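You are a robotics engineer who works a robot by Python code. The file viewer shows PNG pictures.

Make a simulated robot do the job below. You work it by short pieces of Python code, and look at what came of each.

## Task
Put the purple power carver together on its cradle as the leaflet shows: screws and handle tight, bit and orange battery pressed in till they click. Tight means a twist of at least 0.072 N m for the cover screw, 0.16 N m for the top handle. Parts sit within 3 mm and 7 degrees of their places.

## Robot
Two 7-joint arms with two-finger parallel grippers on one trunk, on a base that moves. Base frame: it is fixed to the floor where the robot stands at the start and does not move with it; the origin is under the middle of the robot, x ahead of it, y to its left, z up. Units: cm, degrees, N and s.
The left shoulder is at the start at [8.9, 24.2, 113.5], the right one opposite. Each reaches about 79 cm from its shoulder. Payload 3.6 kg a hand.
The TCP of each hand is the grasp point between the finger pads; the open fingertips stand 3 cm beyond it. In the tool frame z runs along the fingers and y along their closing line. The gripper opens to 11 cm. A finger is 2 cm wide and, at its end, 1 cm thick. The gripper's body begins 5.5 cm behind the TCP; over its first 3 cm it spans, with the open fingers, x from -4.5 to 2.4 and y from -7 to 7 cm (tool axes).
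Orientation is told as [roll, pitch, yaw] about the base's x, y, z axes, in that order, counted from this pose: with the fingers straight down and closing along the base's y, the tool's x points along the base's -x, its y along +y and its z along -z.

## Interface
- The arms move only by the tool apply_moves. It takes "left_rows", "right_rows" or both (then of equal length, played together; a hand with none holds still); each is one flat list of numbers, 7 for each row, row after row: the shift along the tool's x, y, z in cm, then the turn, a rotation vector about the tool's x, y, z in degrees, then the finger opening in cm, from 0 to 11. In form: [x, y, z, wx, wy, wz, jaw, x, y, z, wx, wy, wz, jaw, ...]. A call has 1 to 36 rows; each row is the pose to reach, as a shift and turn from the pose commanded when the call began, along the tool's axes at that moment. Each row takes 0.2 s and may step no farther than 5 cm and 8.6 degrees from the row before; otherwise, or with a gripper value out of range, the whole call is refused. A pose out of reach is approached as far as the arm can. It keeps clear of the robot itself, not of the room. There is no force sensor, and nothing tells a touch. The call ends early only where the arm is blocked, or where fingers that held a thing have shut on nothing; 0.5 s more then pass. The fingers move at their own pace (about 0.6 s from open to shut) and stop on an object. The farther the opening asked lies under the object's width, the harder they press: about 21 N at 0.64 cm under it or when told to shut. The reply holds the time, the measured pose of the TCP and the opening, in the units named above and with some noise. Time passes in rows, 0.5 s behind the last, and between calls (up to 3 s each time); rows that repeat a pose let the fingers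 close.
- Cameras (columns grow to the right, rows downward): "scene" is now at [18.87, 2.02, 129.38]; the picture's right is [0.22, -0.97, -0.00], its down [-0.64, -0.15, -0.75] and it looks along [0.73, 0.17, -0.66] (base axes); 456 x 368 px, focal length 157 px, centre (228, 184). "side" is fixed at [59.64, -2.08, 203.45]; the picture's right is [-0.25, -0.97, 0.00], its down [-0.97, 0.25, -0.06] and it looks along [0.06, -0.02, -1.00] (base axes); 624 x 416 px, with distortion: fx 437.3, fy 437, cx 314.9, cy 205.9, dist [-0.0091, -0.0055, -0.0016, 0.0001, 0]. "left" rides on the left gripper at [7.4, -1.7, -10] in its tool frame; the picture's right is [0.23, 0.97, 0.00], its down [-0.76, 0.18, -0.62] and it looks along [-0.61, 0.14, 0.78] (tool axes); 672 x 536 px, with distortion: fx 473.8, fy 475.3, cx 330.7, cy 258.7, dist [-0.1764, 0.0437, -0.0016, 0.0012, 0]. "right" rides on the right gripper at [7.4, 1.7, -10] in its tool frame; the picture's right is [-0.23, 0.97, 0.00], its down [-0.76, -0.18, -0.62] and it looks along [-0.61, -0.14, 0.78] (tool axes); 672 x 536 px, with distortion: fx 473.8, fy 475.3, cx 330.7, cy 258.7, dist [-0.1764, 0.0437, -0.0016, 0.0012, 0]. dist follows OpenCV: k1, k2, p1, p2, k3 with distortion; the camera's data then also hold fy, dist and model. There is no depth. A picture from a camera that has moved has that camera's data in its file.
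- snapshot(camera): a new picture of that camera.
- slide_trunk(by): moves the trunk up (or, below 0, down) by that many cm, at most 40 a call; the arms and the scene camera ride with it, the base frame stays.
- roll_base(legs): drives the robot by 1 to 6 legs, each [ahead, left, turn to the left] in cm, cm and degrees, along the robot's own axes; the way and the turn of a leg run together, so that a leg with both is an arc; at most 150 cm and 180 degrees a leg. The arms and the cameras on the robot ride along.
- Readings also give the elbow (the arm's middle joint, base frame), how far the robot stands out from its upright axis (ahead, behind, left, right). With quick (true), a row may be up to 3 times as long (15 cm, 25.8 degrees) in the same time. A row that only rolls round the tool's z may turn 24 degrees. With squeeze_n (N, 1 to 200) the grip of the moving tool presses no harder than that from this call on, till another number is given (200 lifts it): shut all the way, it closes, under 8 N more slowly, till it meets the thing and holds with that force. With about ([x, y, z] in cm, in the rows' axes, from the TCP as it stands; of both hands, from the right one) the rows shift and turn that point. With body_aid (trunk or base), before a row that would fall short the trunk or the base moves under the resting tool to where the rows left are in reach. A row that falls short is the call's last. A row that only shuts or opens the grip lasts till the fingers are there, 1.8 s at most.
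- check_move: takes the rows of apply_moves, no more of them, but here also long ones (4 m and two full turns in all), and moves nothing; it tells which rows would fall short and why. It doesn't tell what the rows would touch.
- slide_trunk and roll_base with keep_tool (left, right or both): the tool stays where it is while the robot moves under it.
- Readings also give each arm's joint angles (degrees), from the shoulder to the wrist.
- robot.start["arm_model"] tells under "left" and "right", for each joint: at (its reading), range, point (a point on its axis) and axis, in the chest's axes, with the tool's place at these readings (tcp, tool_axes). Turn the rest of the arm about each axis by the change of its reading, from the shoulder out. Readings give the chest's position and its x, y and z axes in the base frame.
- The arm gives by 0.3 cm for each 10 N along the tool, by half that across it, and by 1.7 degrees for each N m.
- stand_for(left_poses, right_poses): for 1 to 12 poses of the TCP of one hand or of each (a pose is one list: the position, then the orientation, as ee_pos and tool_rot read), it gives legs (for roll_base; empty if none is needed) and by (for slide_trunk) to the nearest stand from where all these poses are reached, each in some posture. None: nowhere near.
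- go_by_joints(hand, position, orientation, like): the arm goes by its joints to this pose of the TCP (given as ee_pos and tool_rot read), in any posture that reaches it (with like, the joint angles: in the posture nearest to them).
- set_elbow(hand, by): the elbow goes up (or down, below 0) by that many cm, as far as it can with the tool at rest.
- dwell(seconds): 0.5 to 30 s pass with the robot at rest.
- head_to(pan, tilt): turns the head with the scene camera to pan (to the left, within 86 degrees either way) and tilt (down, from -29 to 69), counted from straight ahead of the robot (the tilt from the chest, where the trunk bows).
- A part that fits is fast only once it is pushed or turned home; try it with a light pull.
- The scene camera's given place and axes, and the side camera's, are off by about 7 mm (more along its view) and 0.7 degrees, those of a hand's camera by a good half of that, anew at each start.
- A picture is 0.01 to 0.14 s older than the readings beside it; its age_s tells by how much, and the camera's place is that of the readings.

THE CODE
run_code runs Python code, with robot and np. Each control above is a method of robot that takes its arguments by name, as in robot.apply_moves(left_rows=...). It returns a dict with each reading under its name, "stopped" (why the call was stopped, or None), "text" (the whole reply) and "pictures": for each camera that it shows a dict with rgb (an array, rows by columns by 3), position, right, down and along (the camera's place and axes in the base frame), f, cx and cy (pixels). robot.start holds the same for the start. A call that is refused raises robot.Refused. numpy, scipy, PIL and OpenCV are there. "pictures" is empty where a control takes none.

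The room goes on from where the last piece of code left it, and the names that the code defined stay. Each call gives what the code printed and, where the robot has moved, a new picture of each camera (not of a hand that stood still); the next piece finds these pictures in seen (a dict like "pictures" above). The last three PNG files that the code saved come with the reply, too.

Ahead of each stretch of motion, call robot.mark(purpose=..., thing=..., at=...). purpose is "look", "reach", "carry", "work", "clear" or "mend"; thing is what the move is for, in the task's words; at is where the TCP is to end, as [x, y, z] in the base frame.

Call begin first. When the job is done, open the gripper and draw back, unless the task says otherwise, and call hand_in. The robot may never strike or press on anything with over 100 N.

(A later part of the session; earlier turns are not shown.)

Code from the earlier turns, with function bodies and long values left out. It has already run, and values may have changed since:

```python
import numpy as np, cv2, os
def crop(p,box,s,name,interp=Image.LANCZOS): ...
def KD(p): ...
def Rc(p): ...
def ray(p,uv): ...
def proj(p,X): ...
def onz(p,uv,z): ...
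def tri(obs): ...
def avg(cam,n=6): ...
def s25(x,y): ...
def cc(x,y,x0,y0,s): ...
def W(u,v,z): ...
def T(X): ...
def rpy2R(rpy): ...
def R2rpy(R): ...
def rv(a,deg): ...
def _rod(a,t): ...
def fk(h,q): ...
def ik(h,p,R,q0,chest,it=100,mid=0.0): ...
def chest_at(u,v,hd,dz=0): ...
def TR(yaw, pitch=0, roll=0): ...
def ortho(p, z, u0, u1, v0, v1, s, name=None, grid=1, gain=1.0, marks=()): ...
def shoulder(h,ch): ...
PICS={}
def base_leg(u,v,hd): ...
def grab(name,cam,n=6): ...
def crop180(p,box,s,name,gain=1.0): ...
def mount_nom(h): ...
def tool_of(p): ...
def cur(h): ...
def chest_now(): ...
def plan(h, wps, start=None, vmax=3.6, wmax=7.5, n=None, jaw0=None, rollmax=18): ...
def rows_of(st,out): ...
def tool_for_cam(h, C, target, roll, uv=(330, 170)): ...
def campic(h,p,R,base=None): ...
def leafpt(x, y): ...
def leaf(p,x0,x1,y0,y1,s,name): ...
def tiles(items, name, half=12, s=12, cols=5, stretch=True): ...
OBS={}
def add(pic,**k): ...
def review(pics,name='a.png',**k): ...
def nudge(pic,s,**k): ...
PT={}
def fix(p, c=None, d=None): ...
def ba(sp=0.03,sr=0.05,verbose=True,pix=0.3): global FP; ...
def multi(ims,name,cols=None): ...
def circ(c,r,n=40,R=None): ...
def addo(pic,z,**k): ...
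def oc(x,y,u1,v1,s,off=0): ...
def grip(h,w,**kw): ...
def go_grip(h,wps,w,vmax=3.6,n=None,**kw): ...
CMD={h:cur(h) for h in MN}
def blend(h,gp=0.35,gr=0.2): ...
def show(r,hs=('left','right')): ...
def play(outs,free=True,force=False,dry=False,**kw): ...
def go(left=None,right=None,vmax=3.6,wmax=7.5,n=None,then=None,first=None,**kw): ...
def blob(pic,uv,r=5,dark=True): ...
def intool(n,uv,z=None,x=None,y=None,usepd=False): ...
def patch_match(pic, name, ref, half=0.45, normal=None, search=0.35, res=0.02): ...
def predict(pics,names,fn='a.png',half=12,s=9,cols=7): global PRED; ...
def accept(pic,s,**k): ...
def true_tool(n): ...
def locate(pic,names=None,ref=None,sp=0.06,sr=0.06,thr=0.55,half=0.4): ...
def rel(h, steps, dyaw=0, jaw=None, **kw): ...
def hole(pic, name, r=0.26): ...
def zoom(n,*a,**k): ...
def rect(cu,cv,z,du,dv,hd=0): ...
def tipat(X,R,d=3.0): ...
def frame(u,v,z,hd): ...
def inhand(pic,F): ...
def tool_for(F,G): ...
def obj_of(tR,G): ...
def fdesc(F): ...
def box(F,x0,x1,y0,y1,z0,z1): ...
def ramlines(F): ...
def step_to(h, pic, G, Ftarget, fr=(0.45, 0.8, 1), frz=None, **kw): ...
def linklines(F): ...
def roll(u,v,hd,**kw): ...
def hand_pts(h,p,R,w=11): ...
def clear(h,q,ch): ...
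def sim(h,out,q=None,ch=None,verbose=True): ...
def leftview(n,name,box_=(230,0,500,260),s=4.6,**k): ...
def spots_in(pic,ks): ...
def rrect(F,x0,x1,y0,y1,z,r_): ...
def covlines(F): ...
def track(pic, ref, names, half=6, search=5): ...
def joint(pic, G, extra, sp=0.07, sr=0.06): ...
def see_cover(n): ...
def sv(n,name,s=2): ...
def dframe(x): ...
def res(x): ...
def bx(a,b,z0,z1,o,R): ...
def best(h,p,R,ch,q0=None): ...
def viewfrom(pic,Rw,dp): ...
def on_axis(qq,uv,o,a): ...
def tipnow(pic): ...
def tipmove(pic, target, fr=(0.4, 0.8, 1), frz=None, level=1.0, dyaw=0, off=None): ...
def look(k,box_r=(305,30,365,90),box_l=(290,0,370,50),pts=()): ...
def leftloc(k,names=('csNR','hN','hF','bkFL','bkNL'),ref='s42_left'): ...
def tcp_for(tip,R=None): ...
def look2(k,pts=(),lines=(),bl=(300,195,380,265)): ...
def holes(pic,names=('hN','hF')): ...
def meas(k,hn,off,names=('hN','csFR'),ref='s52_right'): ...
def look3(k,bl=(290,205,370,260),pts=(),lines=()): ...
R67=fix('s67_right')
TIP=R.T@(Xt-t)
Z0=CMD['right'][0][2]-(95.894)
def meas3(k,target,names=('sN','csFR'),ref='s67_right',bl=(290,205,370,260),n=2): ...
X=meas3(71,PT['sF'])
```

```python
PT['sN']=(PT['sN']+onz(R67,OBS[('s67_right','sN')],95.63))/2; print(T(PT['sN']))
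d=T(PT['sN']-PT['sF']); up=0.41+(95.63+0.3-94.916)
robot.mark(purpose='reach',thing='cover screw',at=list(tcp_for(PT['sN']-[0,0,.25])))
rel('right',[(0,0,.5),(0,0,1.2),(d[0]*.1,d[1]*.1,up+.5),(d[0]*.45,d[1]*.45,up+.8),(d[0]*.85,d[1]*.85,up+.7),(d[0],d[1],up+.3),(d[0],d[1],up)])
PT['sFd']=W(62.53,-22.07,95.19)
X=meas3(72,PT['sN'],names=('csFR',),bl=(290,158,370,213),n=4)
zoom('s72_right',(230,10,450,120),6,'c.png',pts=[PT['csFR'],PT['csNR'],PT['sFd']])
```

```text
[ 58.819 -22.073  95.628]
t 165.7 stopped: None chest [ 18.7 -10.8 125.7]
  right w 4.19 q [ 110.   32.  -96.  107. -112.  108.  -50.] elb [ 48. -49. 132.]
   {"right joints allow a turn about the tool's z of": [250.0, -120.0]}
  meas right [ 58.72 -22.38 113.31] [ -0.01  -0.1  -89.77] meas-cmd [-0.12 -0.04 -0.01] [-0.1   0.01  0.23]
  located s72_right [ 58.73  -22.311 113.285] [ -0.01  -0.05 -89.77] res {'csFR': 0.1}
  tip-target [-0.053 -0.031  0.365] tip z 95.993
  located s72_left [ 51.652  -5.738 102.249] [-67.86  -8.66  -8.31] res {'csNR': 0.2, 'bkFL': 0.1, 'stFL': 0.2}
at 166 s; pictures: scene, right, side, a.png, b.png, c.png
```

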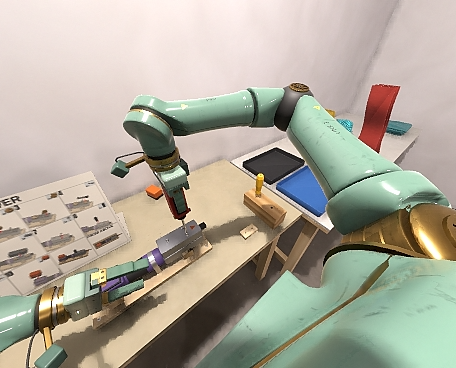

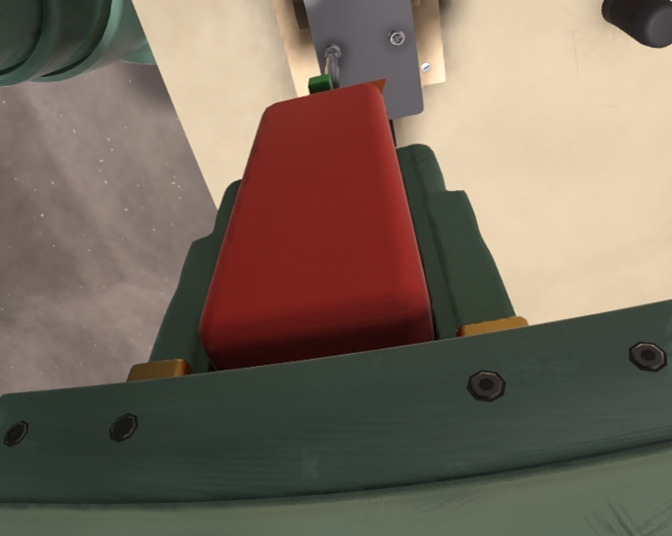

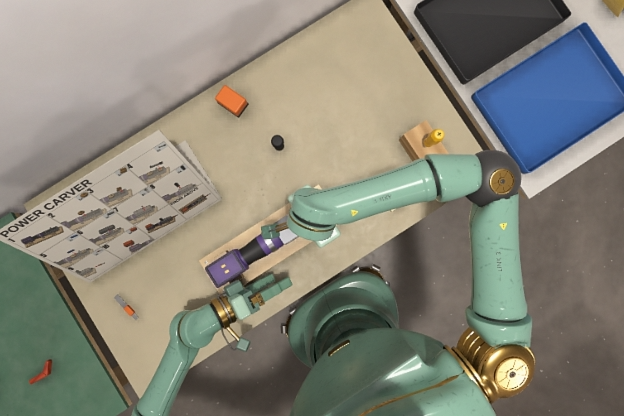

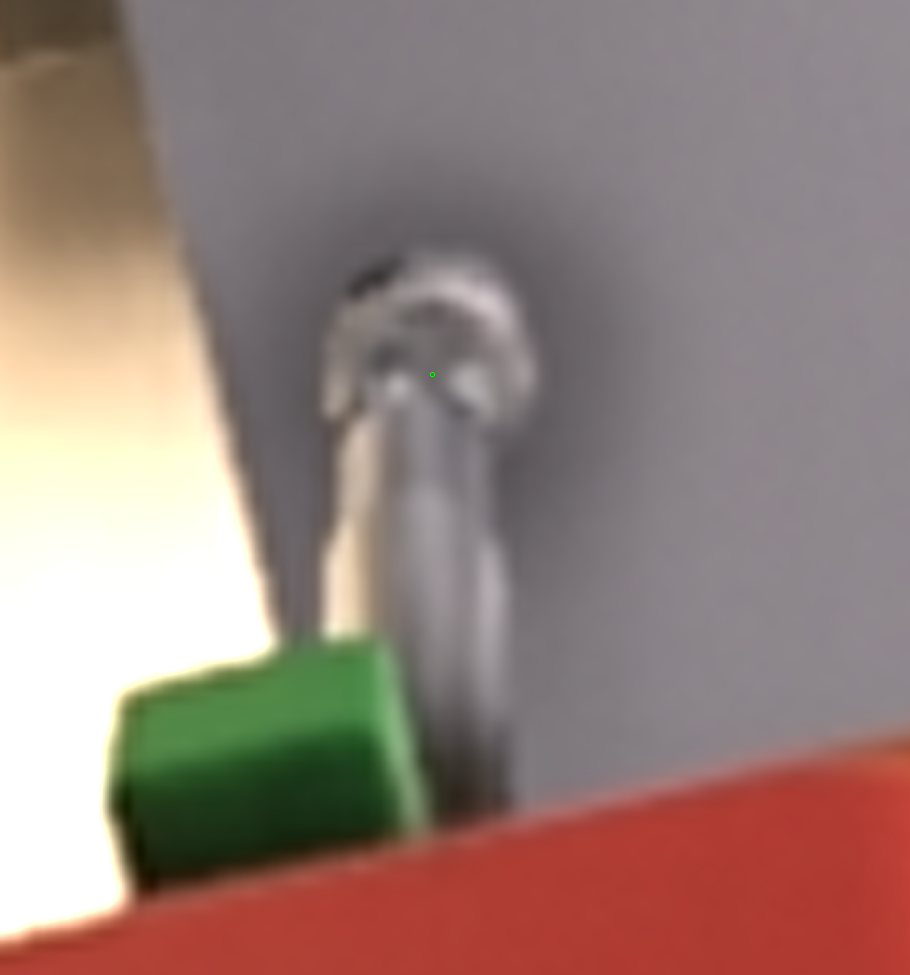

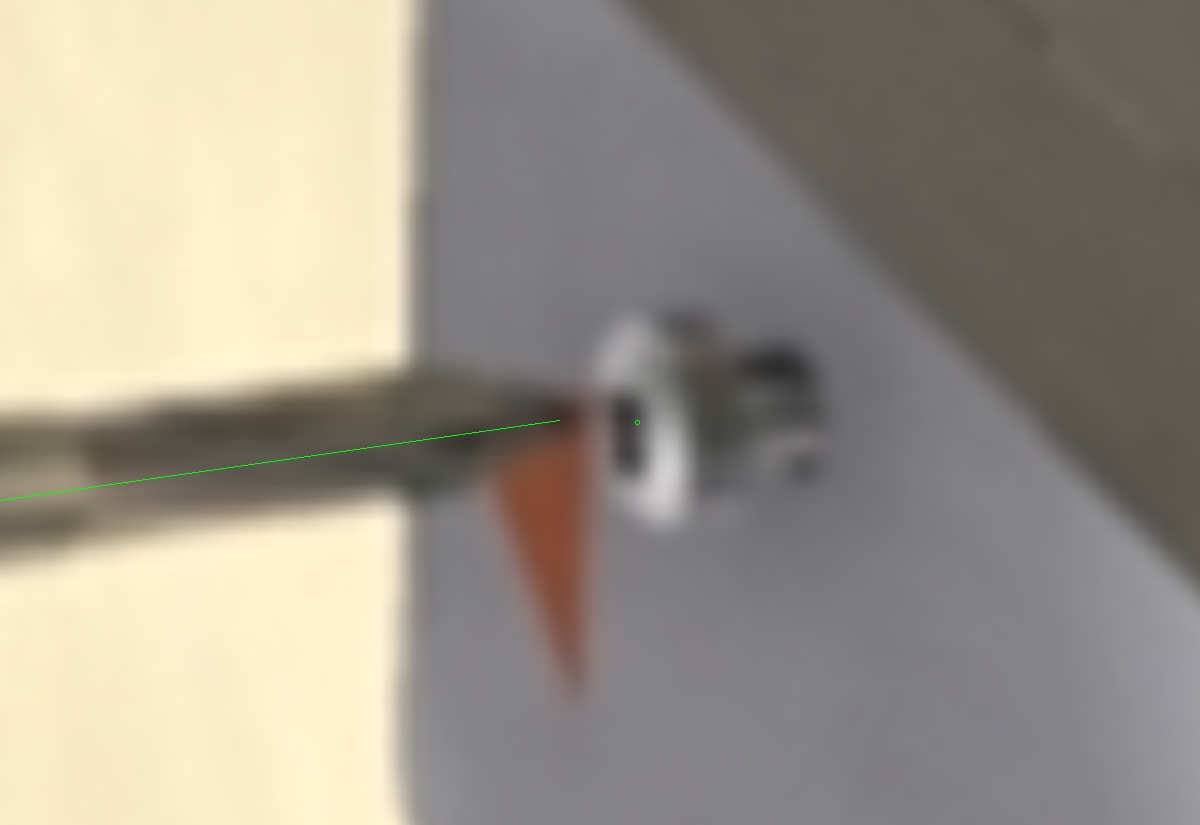

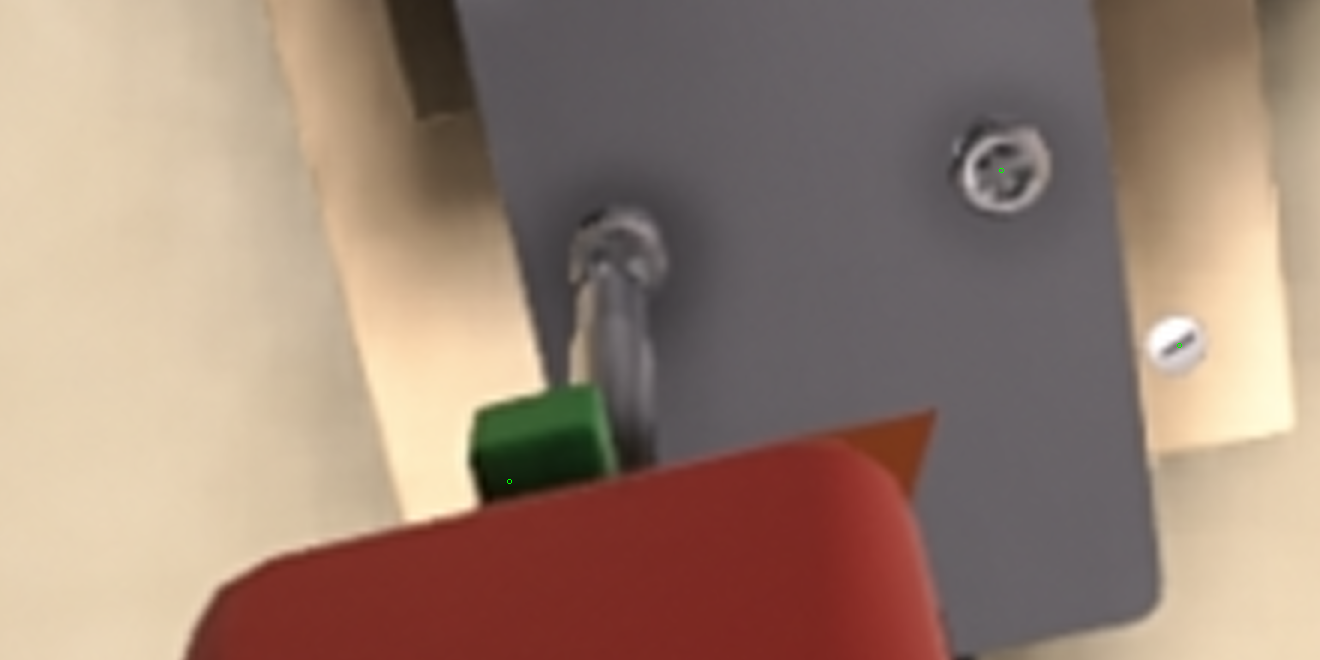

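```python
add('s72_right',sFd=cc(1003,170,230,10,6)); locate('s72_right')
robot.mark(purpose='work',thing='cover screw',at=list(tcp_for(PT['sN']-[0,0,.72])))
zt=tipnow('s72_right')[2]; Z0=CMD['right'][0][2]-zt; c=zt-95.36
rel('right',[(.02,.015,-.25),(.02,.015,-.55),(.02,.015,-c-.17),(.02,.015,-c-.33)])
grab('s73_right','right',1); t,R=locate('s73_right',['sFd','csFR'],'s72_right'); X=t+R@TIP; print(T(X-PT['sN']))
if X[2]<95.42 and np.linalg.norm((X-PT['sN'])[:2])<0.1:
    rel('right',[(0,0,-.1-.018*i) for i in range(1,25)])
    for i in range(4):
        k=740+i; grab('s%d_right'%k,'right',1); t,R=locate('s%d_right'%k,['sFd','csFR'],'s72_right'); print('tip z',(t+R@TIP)[2].round(3))
X=meas3(74,PT['sN'],names=('sFd','csFR'),ref='s72_right',bl=(290,170,370,250)); print('press cm',X[2]-(CMD['right'][0][2]-Z0))
```

```text
located s72_right [ 58.72  -22.311 113.287] [ -0.    -0.05 -89.76] res {'csFR': 0.2, 'sFd': 0.1}
t 166.7 stopped: None chest [ 18.7 -10.8 125.8]
  right w 4.19 q [ 110.   32.  -96.  107. -112.  107.  -50.] elb [ 48. -49. 132.]
   {"right joints allow a turn about the tool's z of": [250.0, -120.0]}
  meas right [ 58.75 -22.24 112.72] [  0.36  -0.04 -89.82] meas-cmd [-0.12  0.08  0.37] [-0.04 -0.36  0.18]
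  located s73_right [ 58.715 -22.29  112.543] [  0.3   -0.06 -89.87] res {'sFd': 0.2, 'csFR': 0.2}
[ 0.024 -0.011 -0.378]
t 173.4 stopped: None chest [ 18.7 -10.8 125.8]
  right w 4.19 q [ 109.   32.  -96.  108. -113.  106.  -50.] elb [ 48. -49. 132.]
   {"right joints allow a turn about the tool's z of": [250.0, -120.0]}
  meas right [ 58.84 -22.15 112.3 ] [  0.35  -0.37 -88.69] meas-cmd [-0.03  0.18  0.47] [-0.37 -0.35  1.31]
  located s740_right [ 58.695 -22.174 112.212] [  0.42  -0.44 -88.46] res {'sFd': 0.4, 'csFR': 0.5}
tip z 94.919
  located s741_right [ 58.695 -22.174 112.212] [  0.42  -0.44 -88.46] res {'sFd': 0.4, 'csFR': 0.5}
tip z 94.919
  located s742_right [ 58.695 -22.174 112.212] [  0.42  -0.44 -88.46] res {'sFd': 0.4, 'csFR': 0.5}
tip z 94.919
  located s743_right [ 58.695 -22.174 112.212] [  0.42  -0.44 -88.46] res {'sFd': 0.4, 'csFR': 0.5}
tip z 94.919
  located s74_right [ 58.695 -22.174 112.212] [  0.42  -0.44 -88.46] res {'sFd': 0.4, 'csFR': 0.5}
  tip-target [ 0.038 -0.005 -0.709] tip z 94.919
  located s74_left [ 51.581  -5.668 102.264] [-67.92  -8.61  -8.23] res {'csNR': 0.3, 'bkFL': 0.3, 'stFL': 0.3}
press cm 0.42112123327611073
at 174 s; pictures: scene, right, side, a.png, b.png
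```

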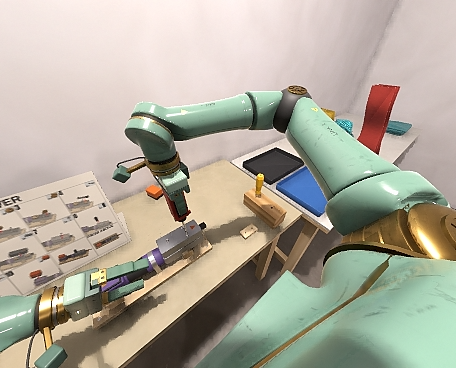

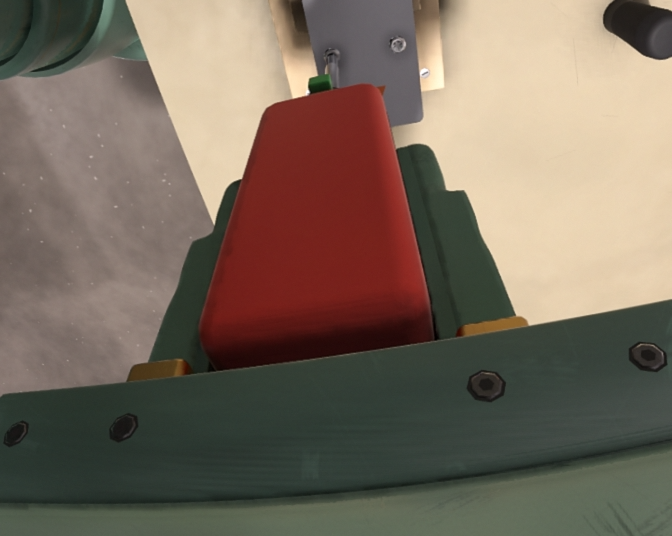

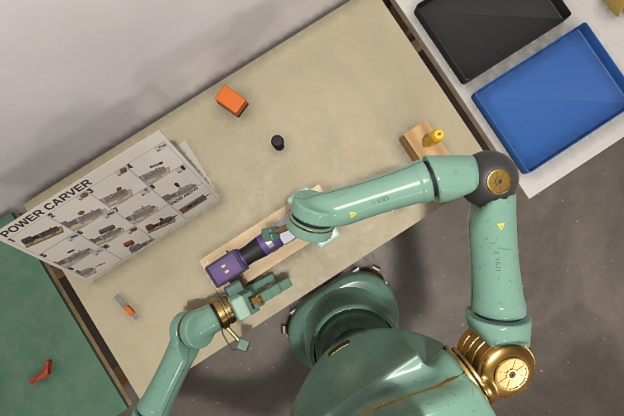

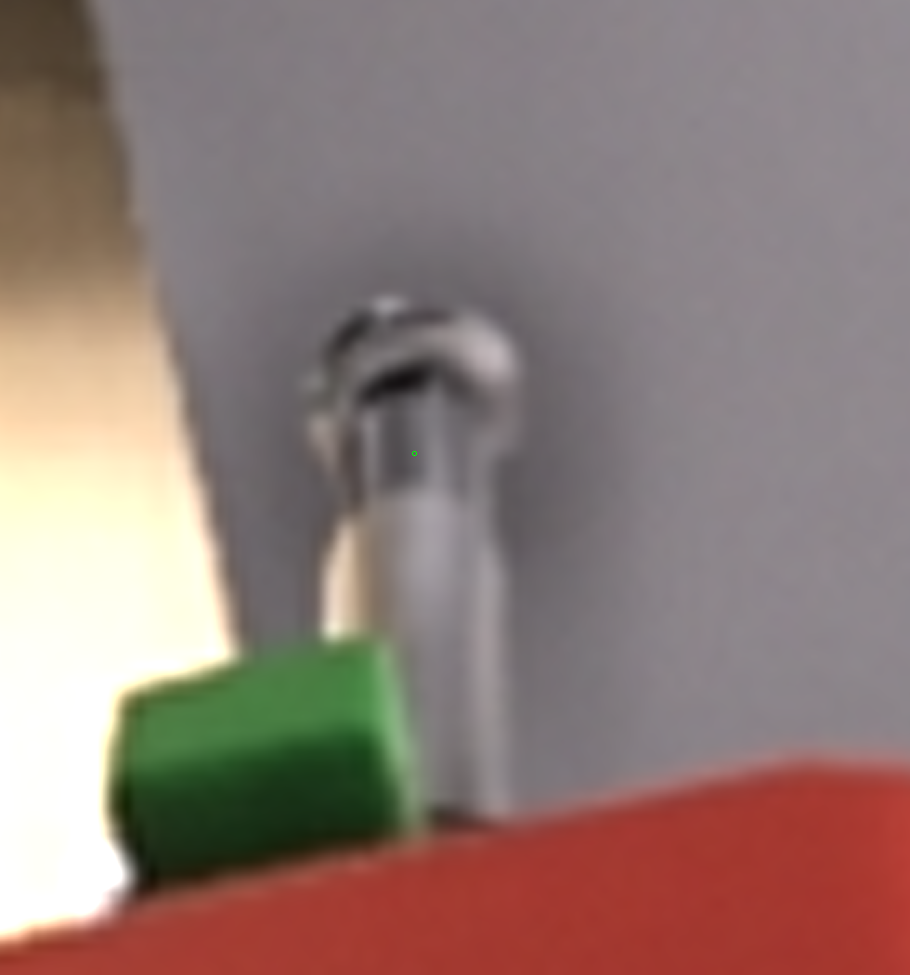

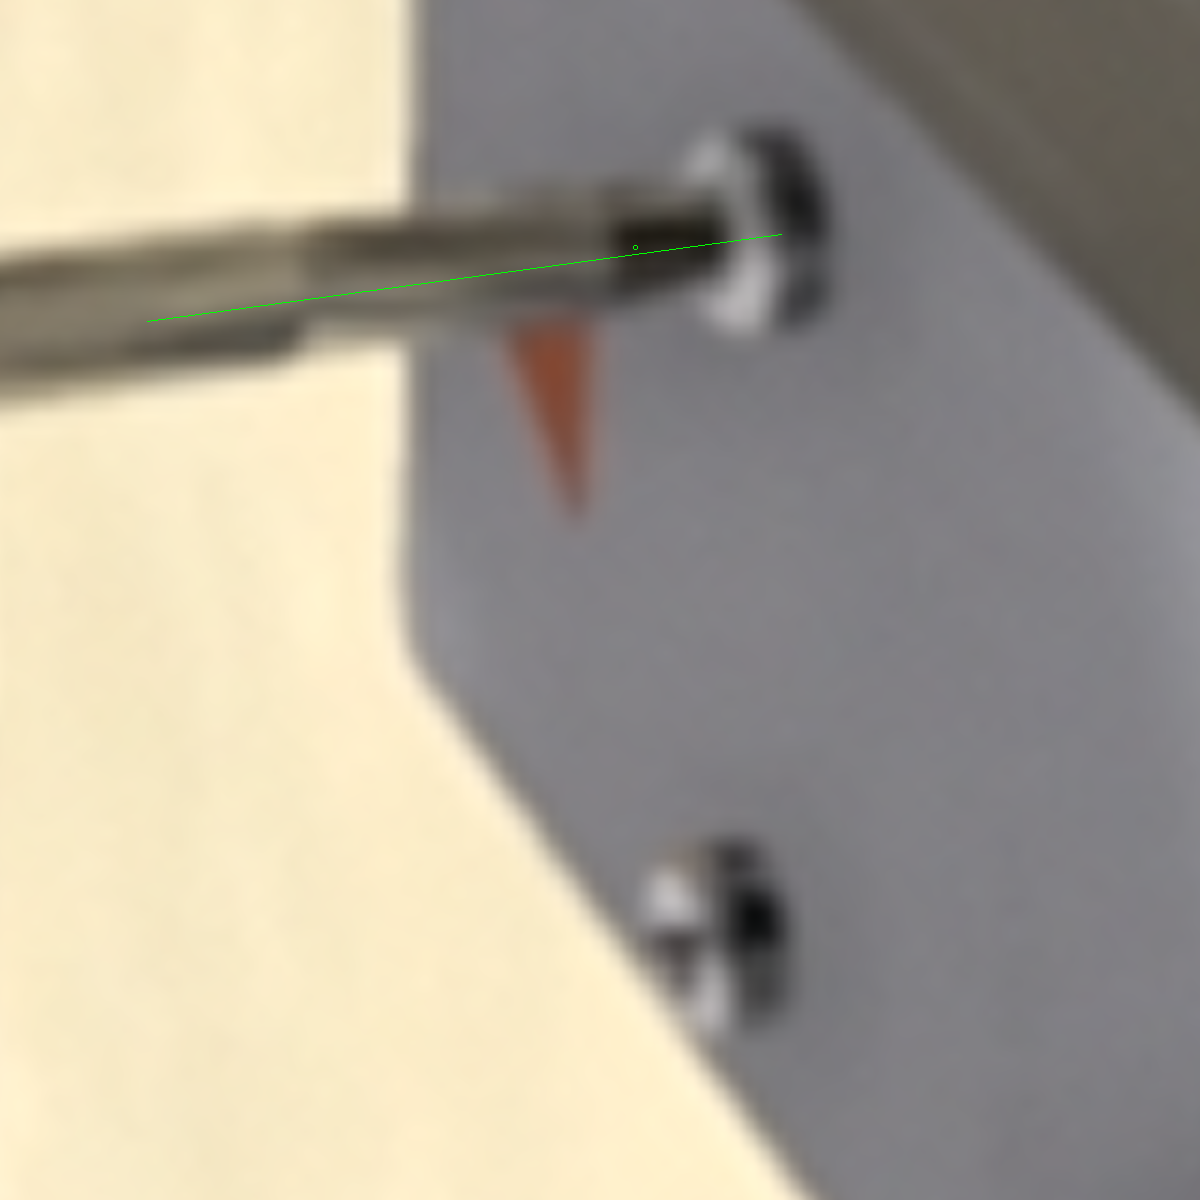

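```python
r=robot.dwell(seconds=1.0); show(r,['right']); blend('right',0,0); print(r['right_joint angles'],PICS['s72_right']['read']['right_joint angles'],PICS['s74_right']['read']['right_joint angles'])
X=meas3(75,PT['sN'],names=('sFd','csFR'),ref='s72_right',bl=(290,170,370,250))
multi([zoom('s%d_right'%k,(305,35,360,100),9,None,gain=1.4) for k in(74,75)],'a.png',2)
```

```text
t 175.0 stopped: None chest [ 18.7 -10.9 125.8]
  right w 4.19 q [ 109.   32.  -96.  108. -113.  106.  -50.] elb [ 48. -49. 132.]
  meas right [ 58.73 -22.31 112.26] [  0.42  -0.34 -88.88] meas-cmd [-0.13  0.01  0.44] [-0.34 -0.42  1.12]
[109.2, 32.5, -96.4, 107.5, -112.7, 106.2, -50.2] [110.2, 32.5, -95.9, 106.9, -111.7, 107.5, -50.4] [109.2, 32.5, -96.4, 107.5, -112.7, 106.3, -49.7]
  located s75_right [ 58.67  -22.231 112.225] [  0.43  -0.26 -88.86] res {'sFd': 0.6, 'csFR': 0.8}
  tip-target [ 0.018 -0.01  -0.695] tip z 94.933
  located s75_left [ 51.574  -5.708 102.268] [-67.9   -8.61  -8.23] res {'csNR': 0.4, 'bkFL': 0.4, 'stFL': 0.3}
at 175 s; pictures: scene, side, b.png, a.png
```

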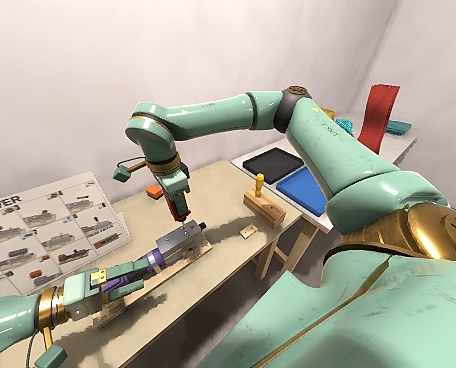

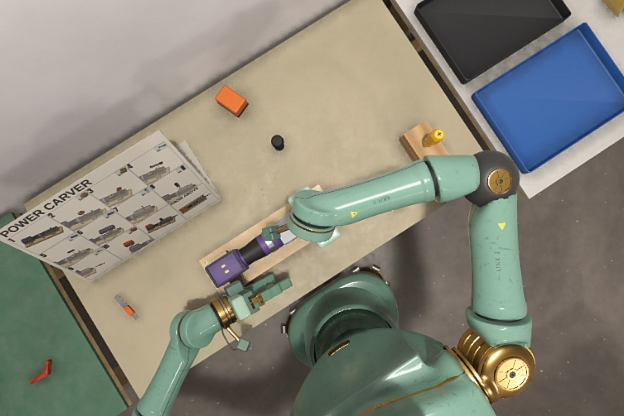

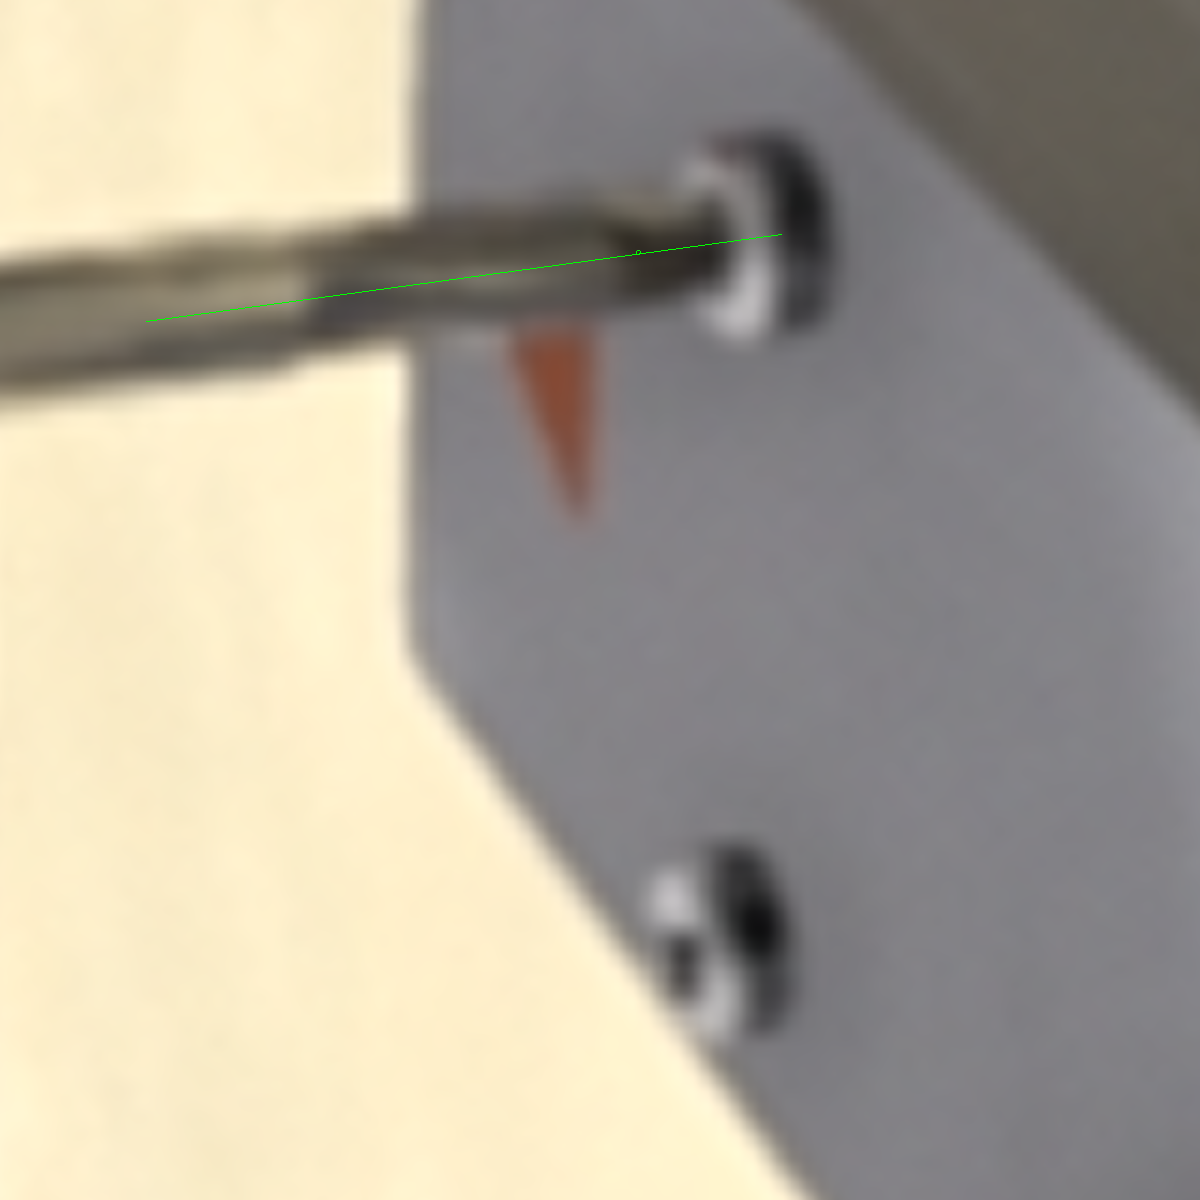

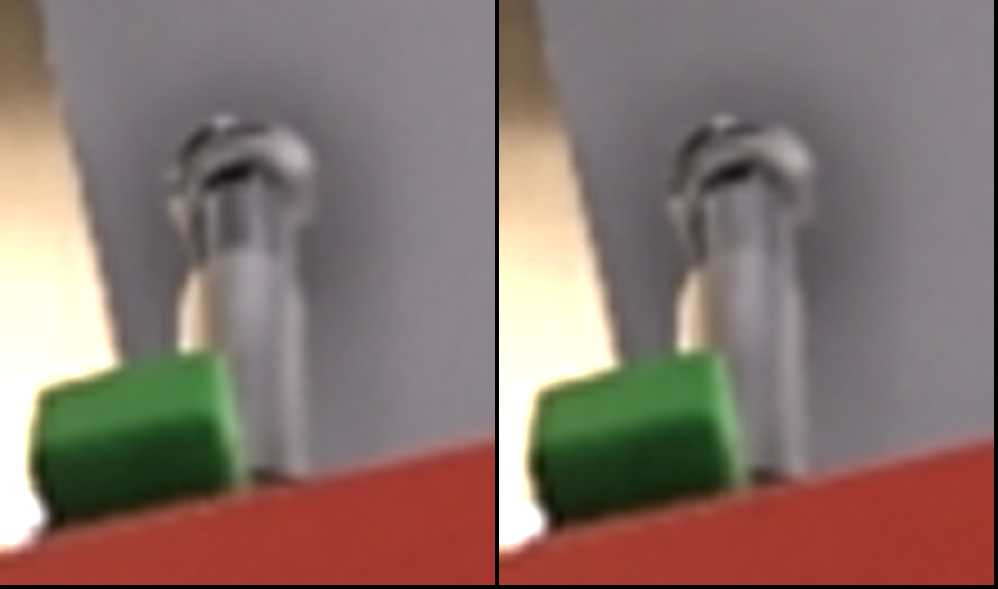

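```python
d=T(PT['sFd']-PT['sN']); d[0]+=0.02; up=0.42+0.27+0.3
robot.mark(purpose='reach',thing='cover screw',at=list(tcp_for(PT['sFd']-[0,0,.27])))
rel('right',[(0,0,.5),(0,0,1.1),(d[0]*.2,d[1]*.2,up+.5),(d[0]*.6,d[1]*.6,up+.6),(d[0]*.92,d[1]*.92,up+.4),(d[0],d[1],up)])
X=meas3(76,PT['sFd'],names=('csFR',),n=3)
PT['sNd']=W(58.82,-22.07,95.19)
zoom('s76_right',(230,10,450,120),6,'c.png',pts=[PT['csFR'],PT['sNd'],PT['sFd']])
```

```text
t 176.5 stopped: None chest [ 18.7 -10.9 125.7]
  right w 4.19 q [ 110.   29.  -98.   98. -112.  107.  -57.] elb [ 49. -48. 132.]
   {"right joints allow a turn about the tool's z of": [250.0, -120.0]}
  meas right [ 62.52 -22.13 112.85] [  0.09  -0.2  -89.88] meas-cmd [-0.07  0.19  0.04] [-0.2  -0.09  0.12]
  located s76_right [ 62.515 -22.14  112.855] [  0.08  -0.2  -89.88] res {'csFR': 0.0}
  tip-target [0.049 0.094 0.372] tip z 95.562
  located s76_left [ 51.643  -5.694 102.265] [-67.9   -8.58  -8.26] res {'csNR': 0.5, 'bkFL': 0.2, 'stFL': 0.4}
at 176 s; pictures: scene, right, side, a.png, b.png, c.png
```

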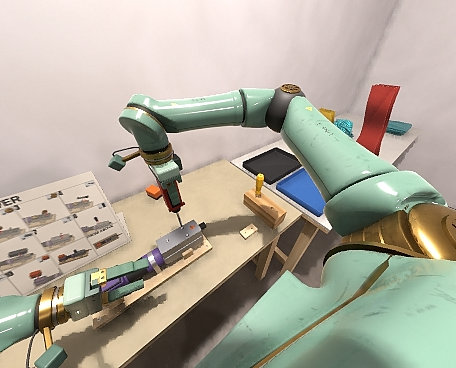

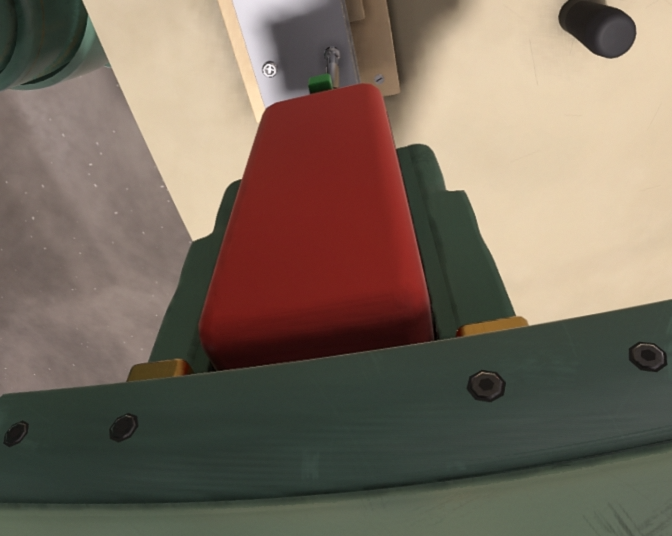

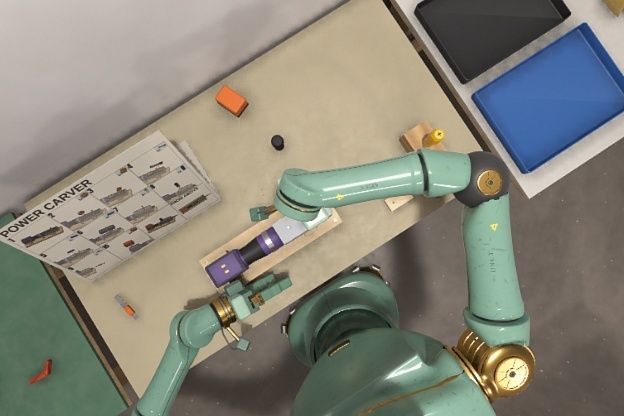

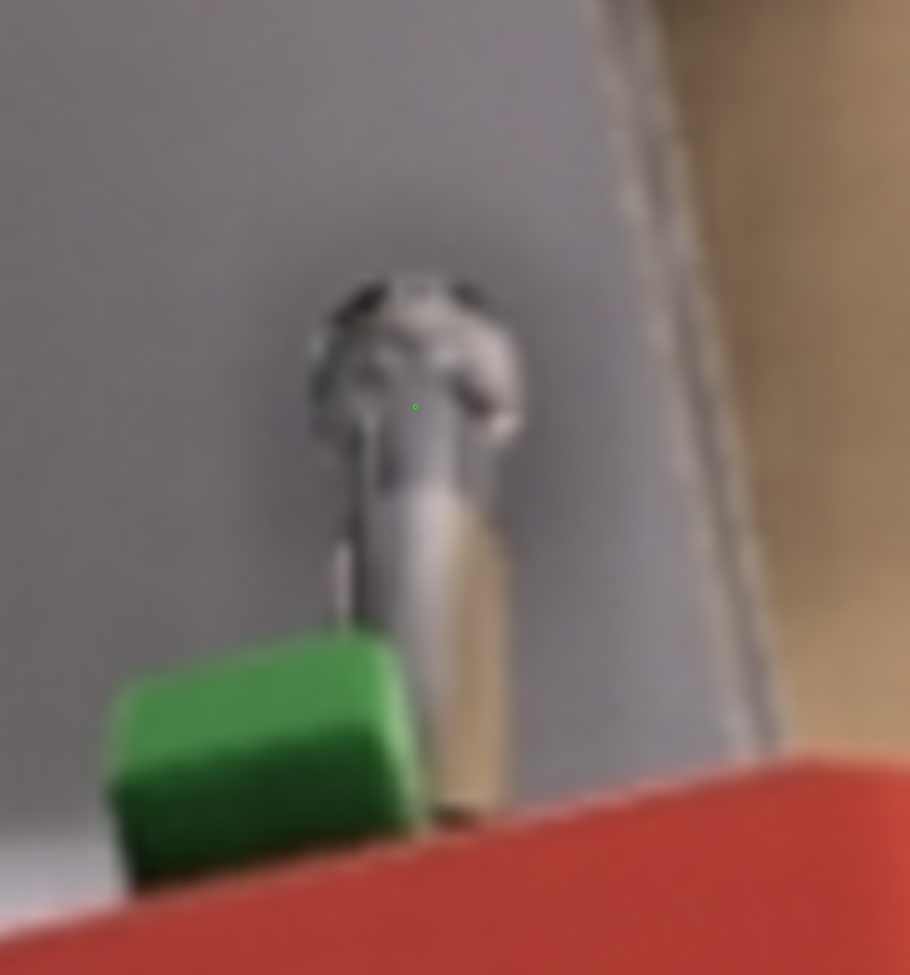

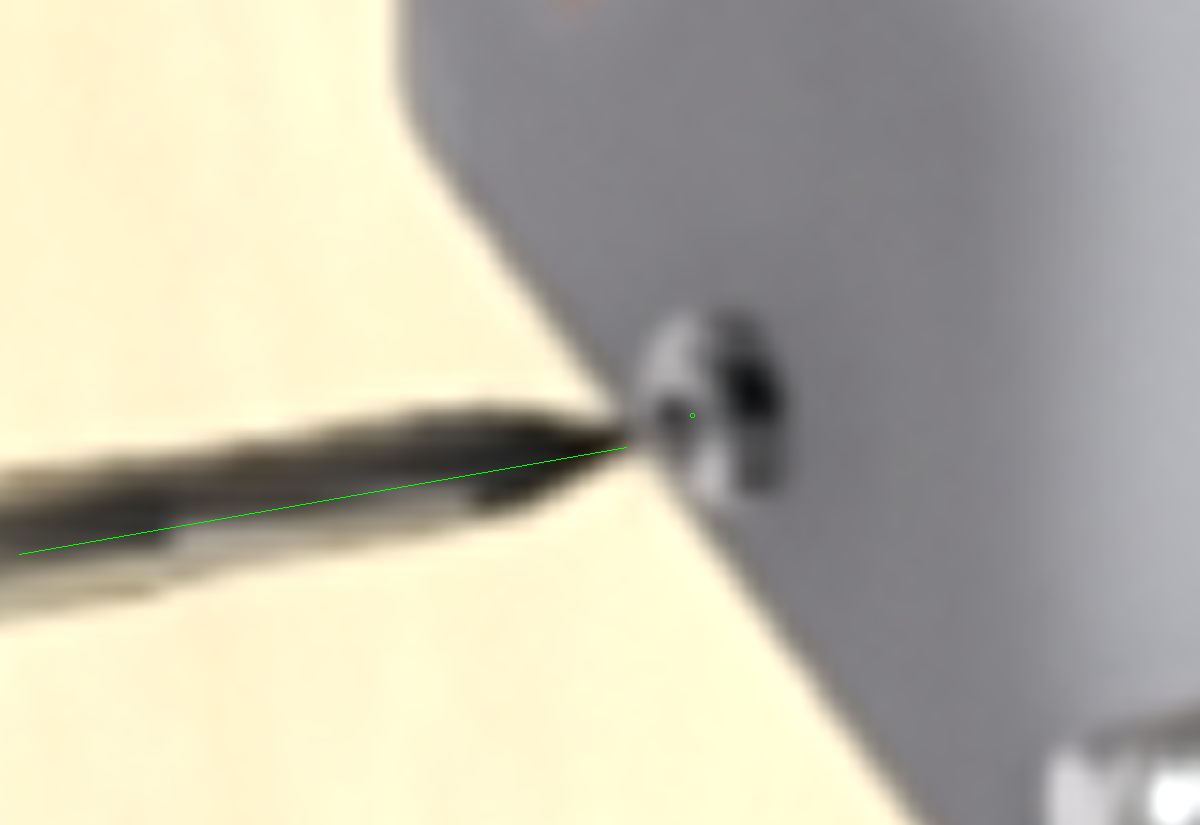

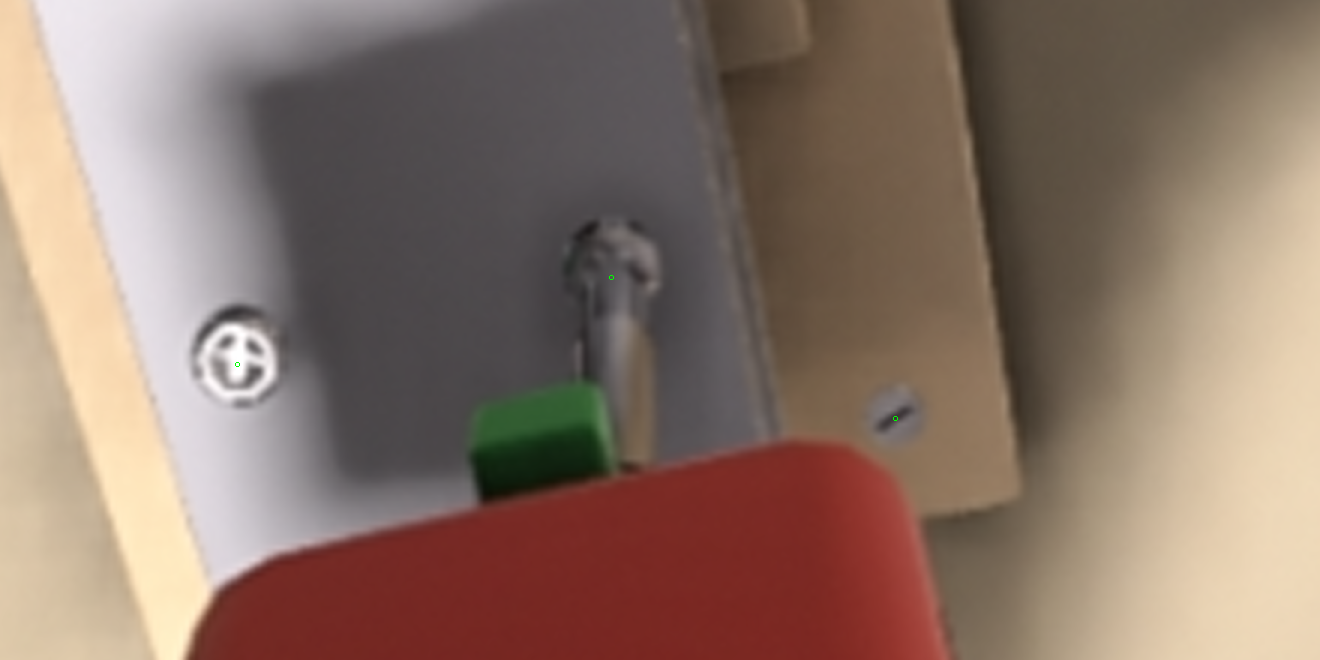

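```python
add('s76_right',sNd=cc(237,364,230,10,6))
robot.mark(purpose='work',thing='cover screw',at=list(tcp_for(PT['sFd']-[0,0,.27])))
zt=tipnow('s76_right')[2]; Z0=CMD['right'][0][2]-zt; c=zt-94.918
rel('right',[(-.015,-.04,-.25),(-.015,-.045,-.55),(-.015,-.045,-c-.2),(-.015,-.045,-c-.36),(-.015,-.045,-c-.42)])
ims=[]
for i in range(4):
    r=robot.dwell(seconds=0.5); blend('right',0,0); print(r['t'],r['right_joint angles'][-1])
X=meas3(77,PT['sFd'],names=('sNd','csFR'),ref='s76_right',n=1); print('press cm',X[2]-(CMD['right'][0][2]-Z0))
```

```text
t 177.5 stopped: None chest [ 18.6 -10.9 125.6]
  right w 4.22 q [ 109.   30.  -98.   98. -112.  106.  -56.] elb [ 49. -48. 132.]
   {"right joints allow a turn about the tool's z of": [250.0, -120.0]}
  meas right [ 62.52 -22.34 112.31] [  0.09  -0.26 -89.57] meas-cmd [-0.06  0.03  0.56] [-0.26 -0.09  0.43]
  meas right [ 62.36 -22.27 112.27] [  0.13  -0.25 -88.44] meas-cmd [-0.22  0.1   0.52] [-0.24 -0.13  1.56]
178.1 -57.0
  meas right [ 62.4  -22.2  112.17] [  0.28  -0.17 -88.83] meas-cmd [-0.17  0.17  0.42] [-0.17 -0.28  1.17]
178.9 -57.1
  meas right [ 62.38 -22.36 112.17] [  0.3   -0.18 -88.97] meas-cmd [-0.2   0.01  0.42] [-0.17 -0.31  1.03]
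179.4 -57.0
  meas right [ 62.38 -22.36 112.17] [  0.3   -0.16 -89.1 ] meas-cmd [-0.2   0.    0.42] [-0.16 -0.3   0.9 ]
179.9 -56.8
  located s77_right [ 62.41  -22.254 112.17 ] [  0.34  -0.12 -89.1 ] res {'sNd': 0.2, 'csFR': 0.3}
  tip-target [ 0.017  0.006 -0.312] tip z 94.878
  located s77_left [ 51.56   -5.691 102.278] [-67.91  -8.62  -8.24] res {'csNR': 0.4, 'bkFL': 0.3, 'stFL': 0.4}
press cm 0.3796220896425666
at 180 s; pictures: scene, right, side, a.png, b.png
```

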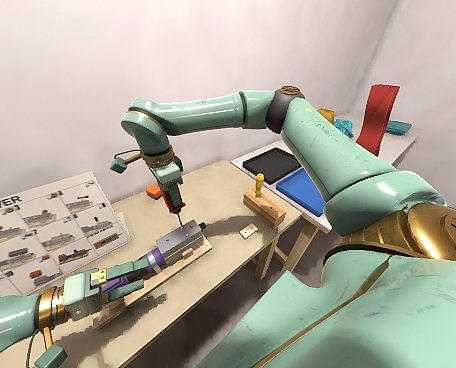

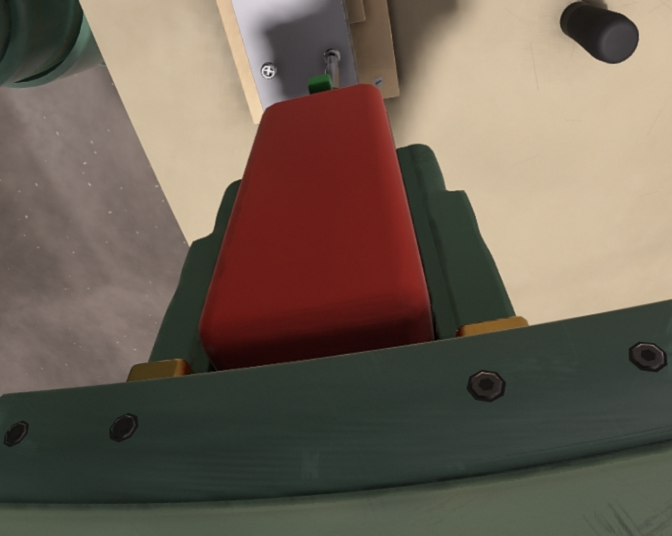

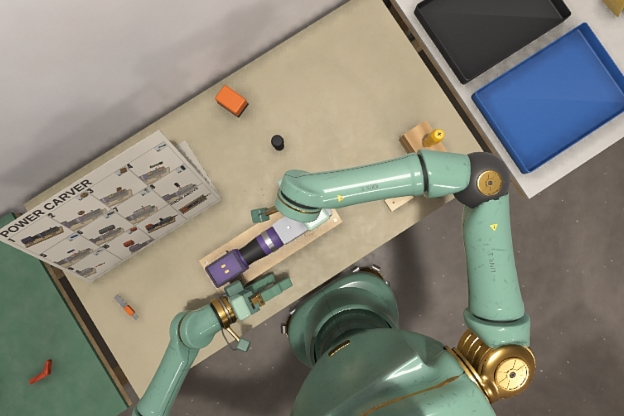

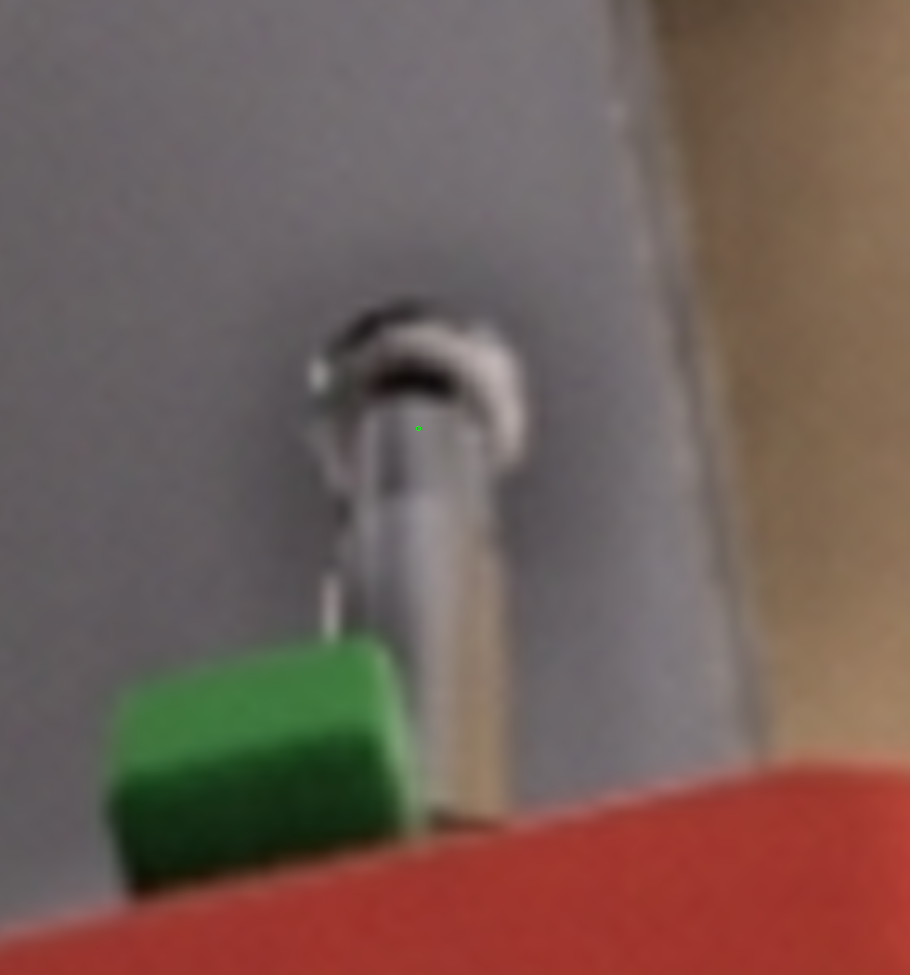

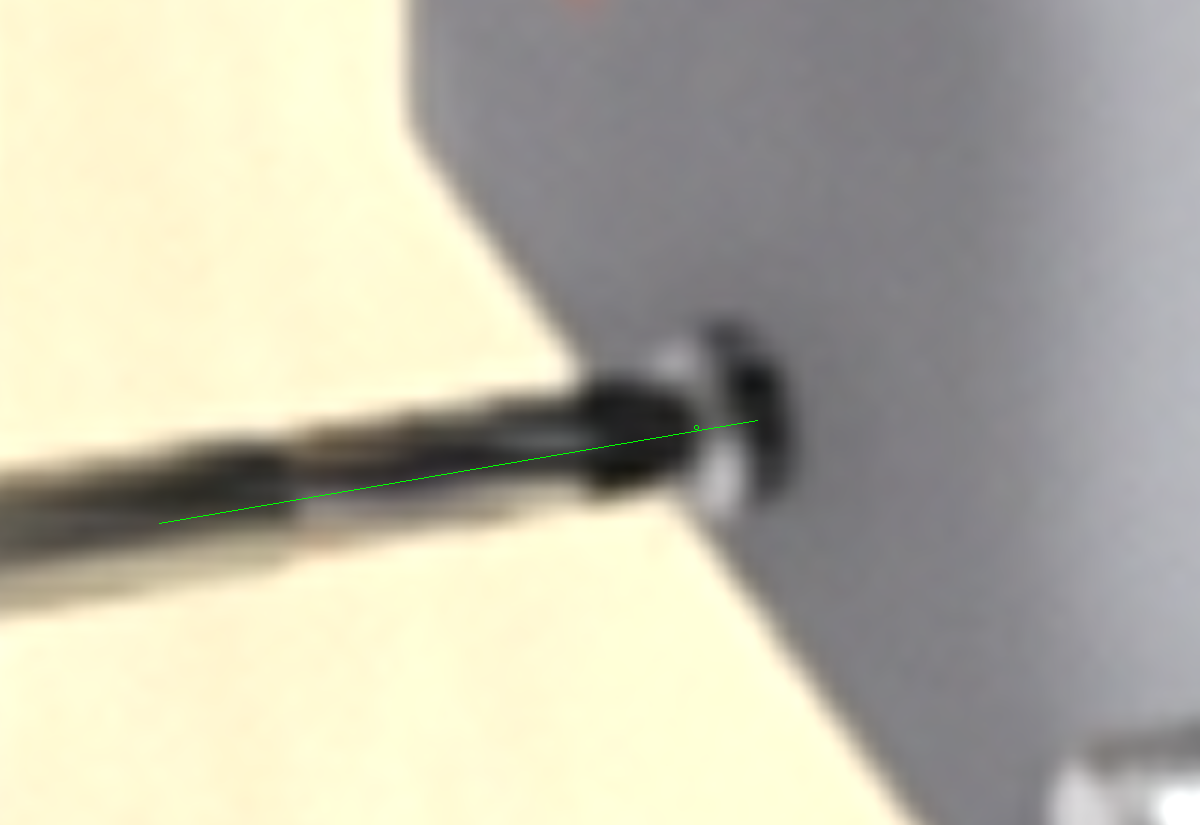

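```python
p,Rk=CMD['right']
robot.mark(purpose='carry',thing='screwdriver',at=list(tcp_for(W(51.35,-57.29,84.4))))
pre=[(p+[0,0,z],Rk,0) for z in(.6,1.5)]
out=pre+plan('right',[(p+W(-.8,-2.2,2.6),Rk,0),(tcp_for(W(55,-40,96.5)),Rk,0),(tcp_for(W(51.5,-54,93.2)),Rk,0),(tcp_for(W(51.38,-57.2,91.45)),Rk,0)],start=pre[-1][:2],vmax=2.6)[1]
play({'right':out},free=False)
look(78,box_l=(225,0,305,50),pts=[PT['rh']])
```

```text
t 184.8 stopped: None chest [ 18.7 -10.9 125.8]
  right w 4.2 q [ 118.   90. -109.  114. -127.  116. -105.] elb [ 24. -66. 126.]
   {"right joints allow a turn about the tool's z of": [270.0, -60.0]}
  meas right [ 51.36 -57.26 108.84] [ -0.03  -0.16 -89.85] meas-cmd [0.02 0.16 0.1 ] [-0.16  0.03  0.15]
at 185 s; pictures: scene, right, side, a.png, b.png
```

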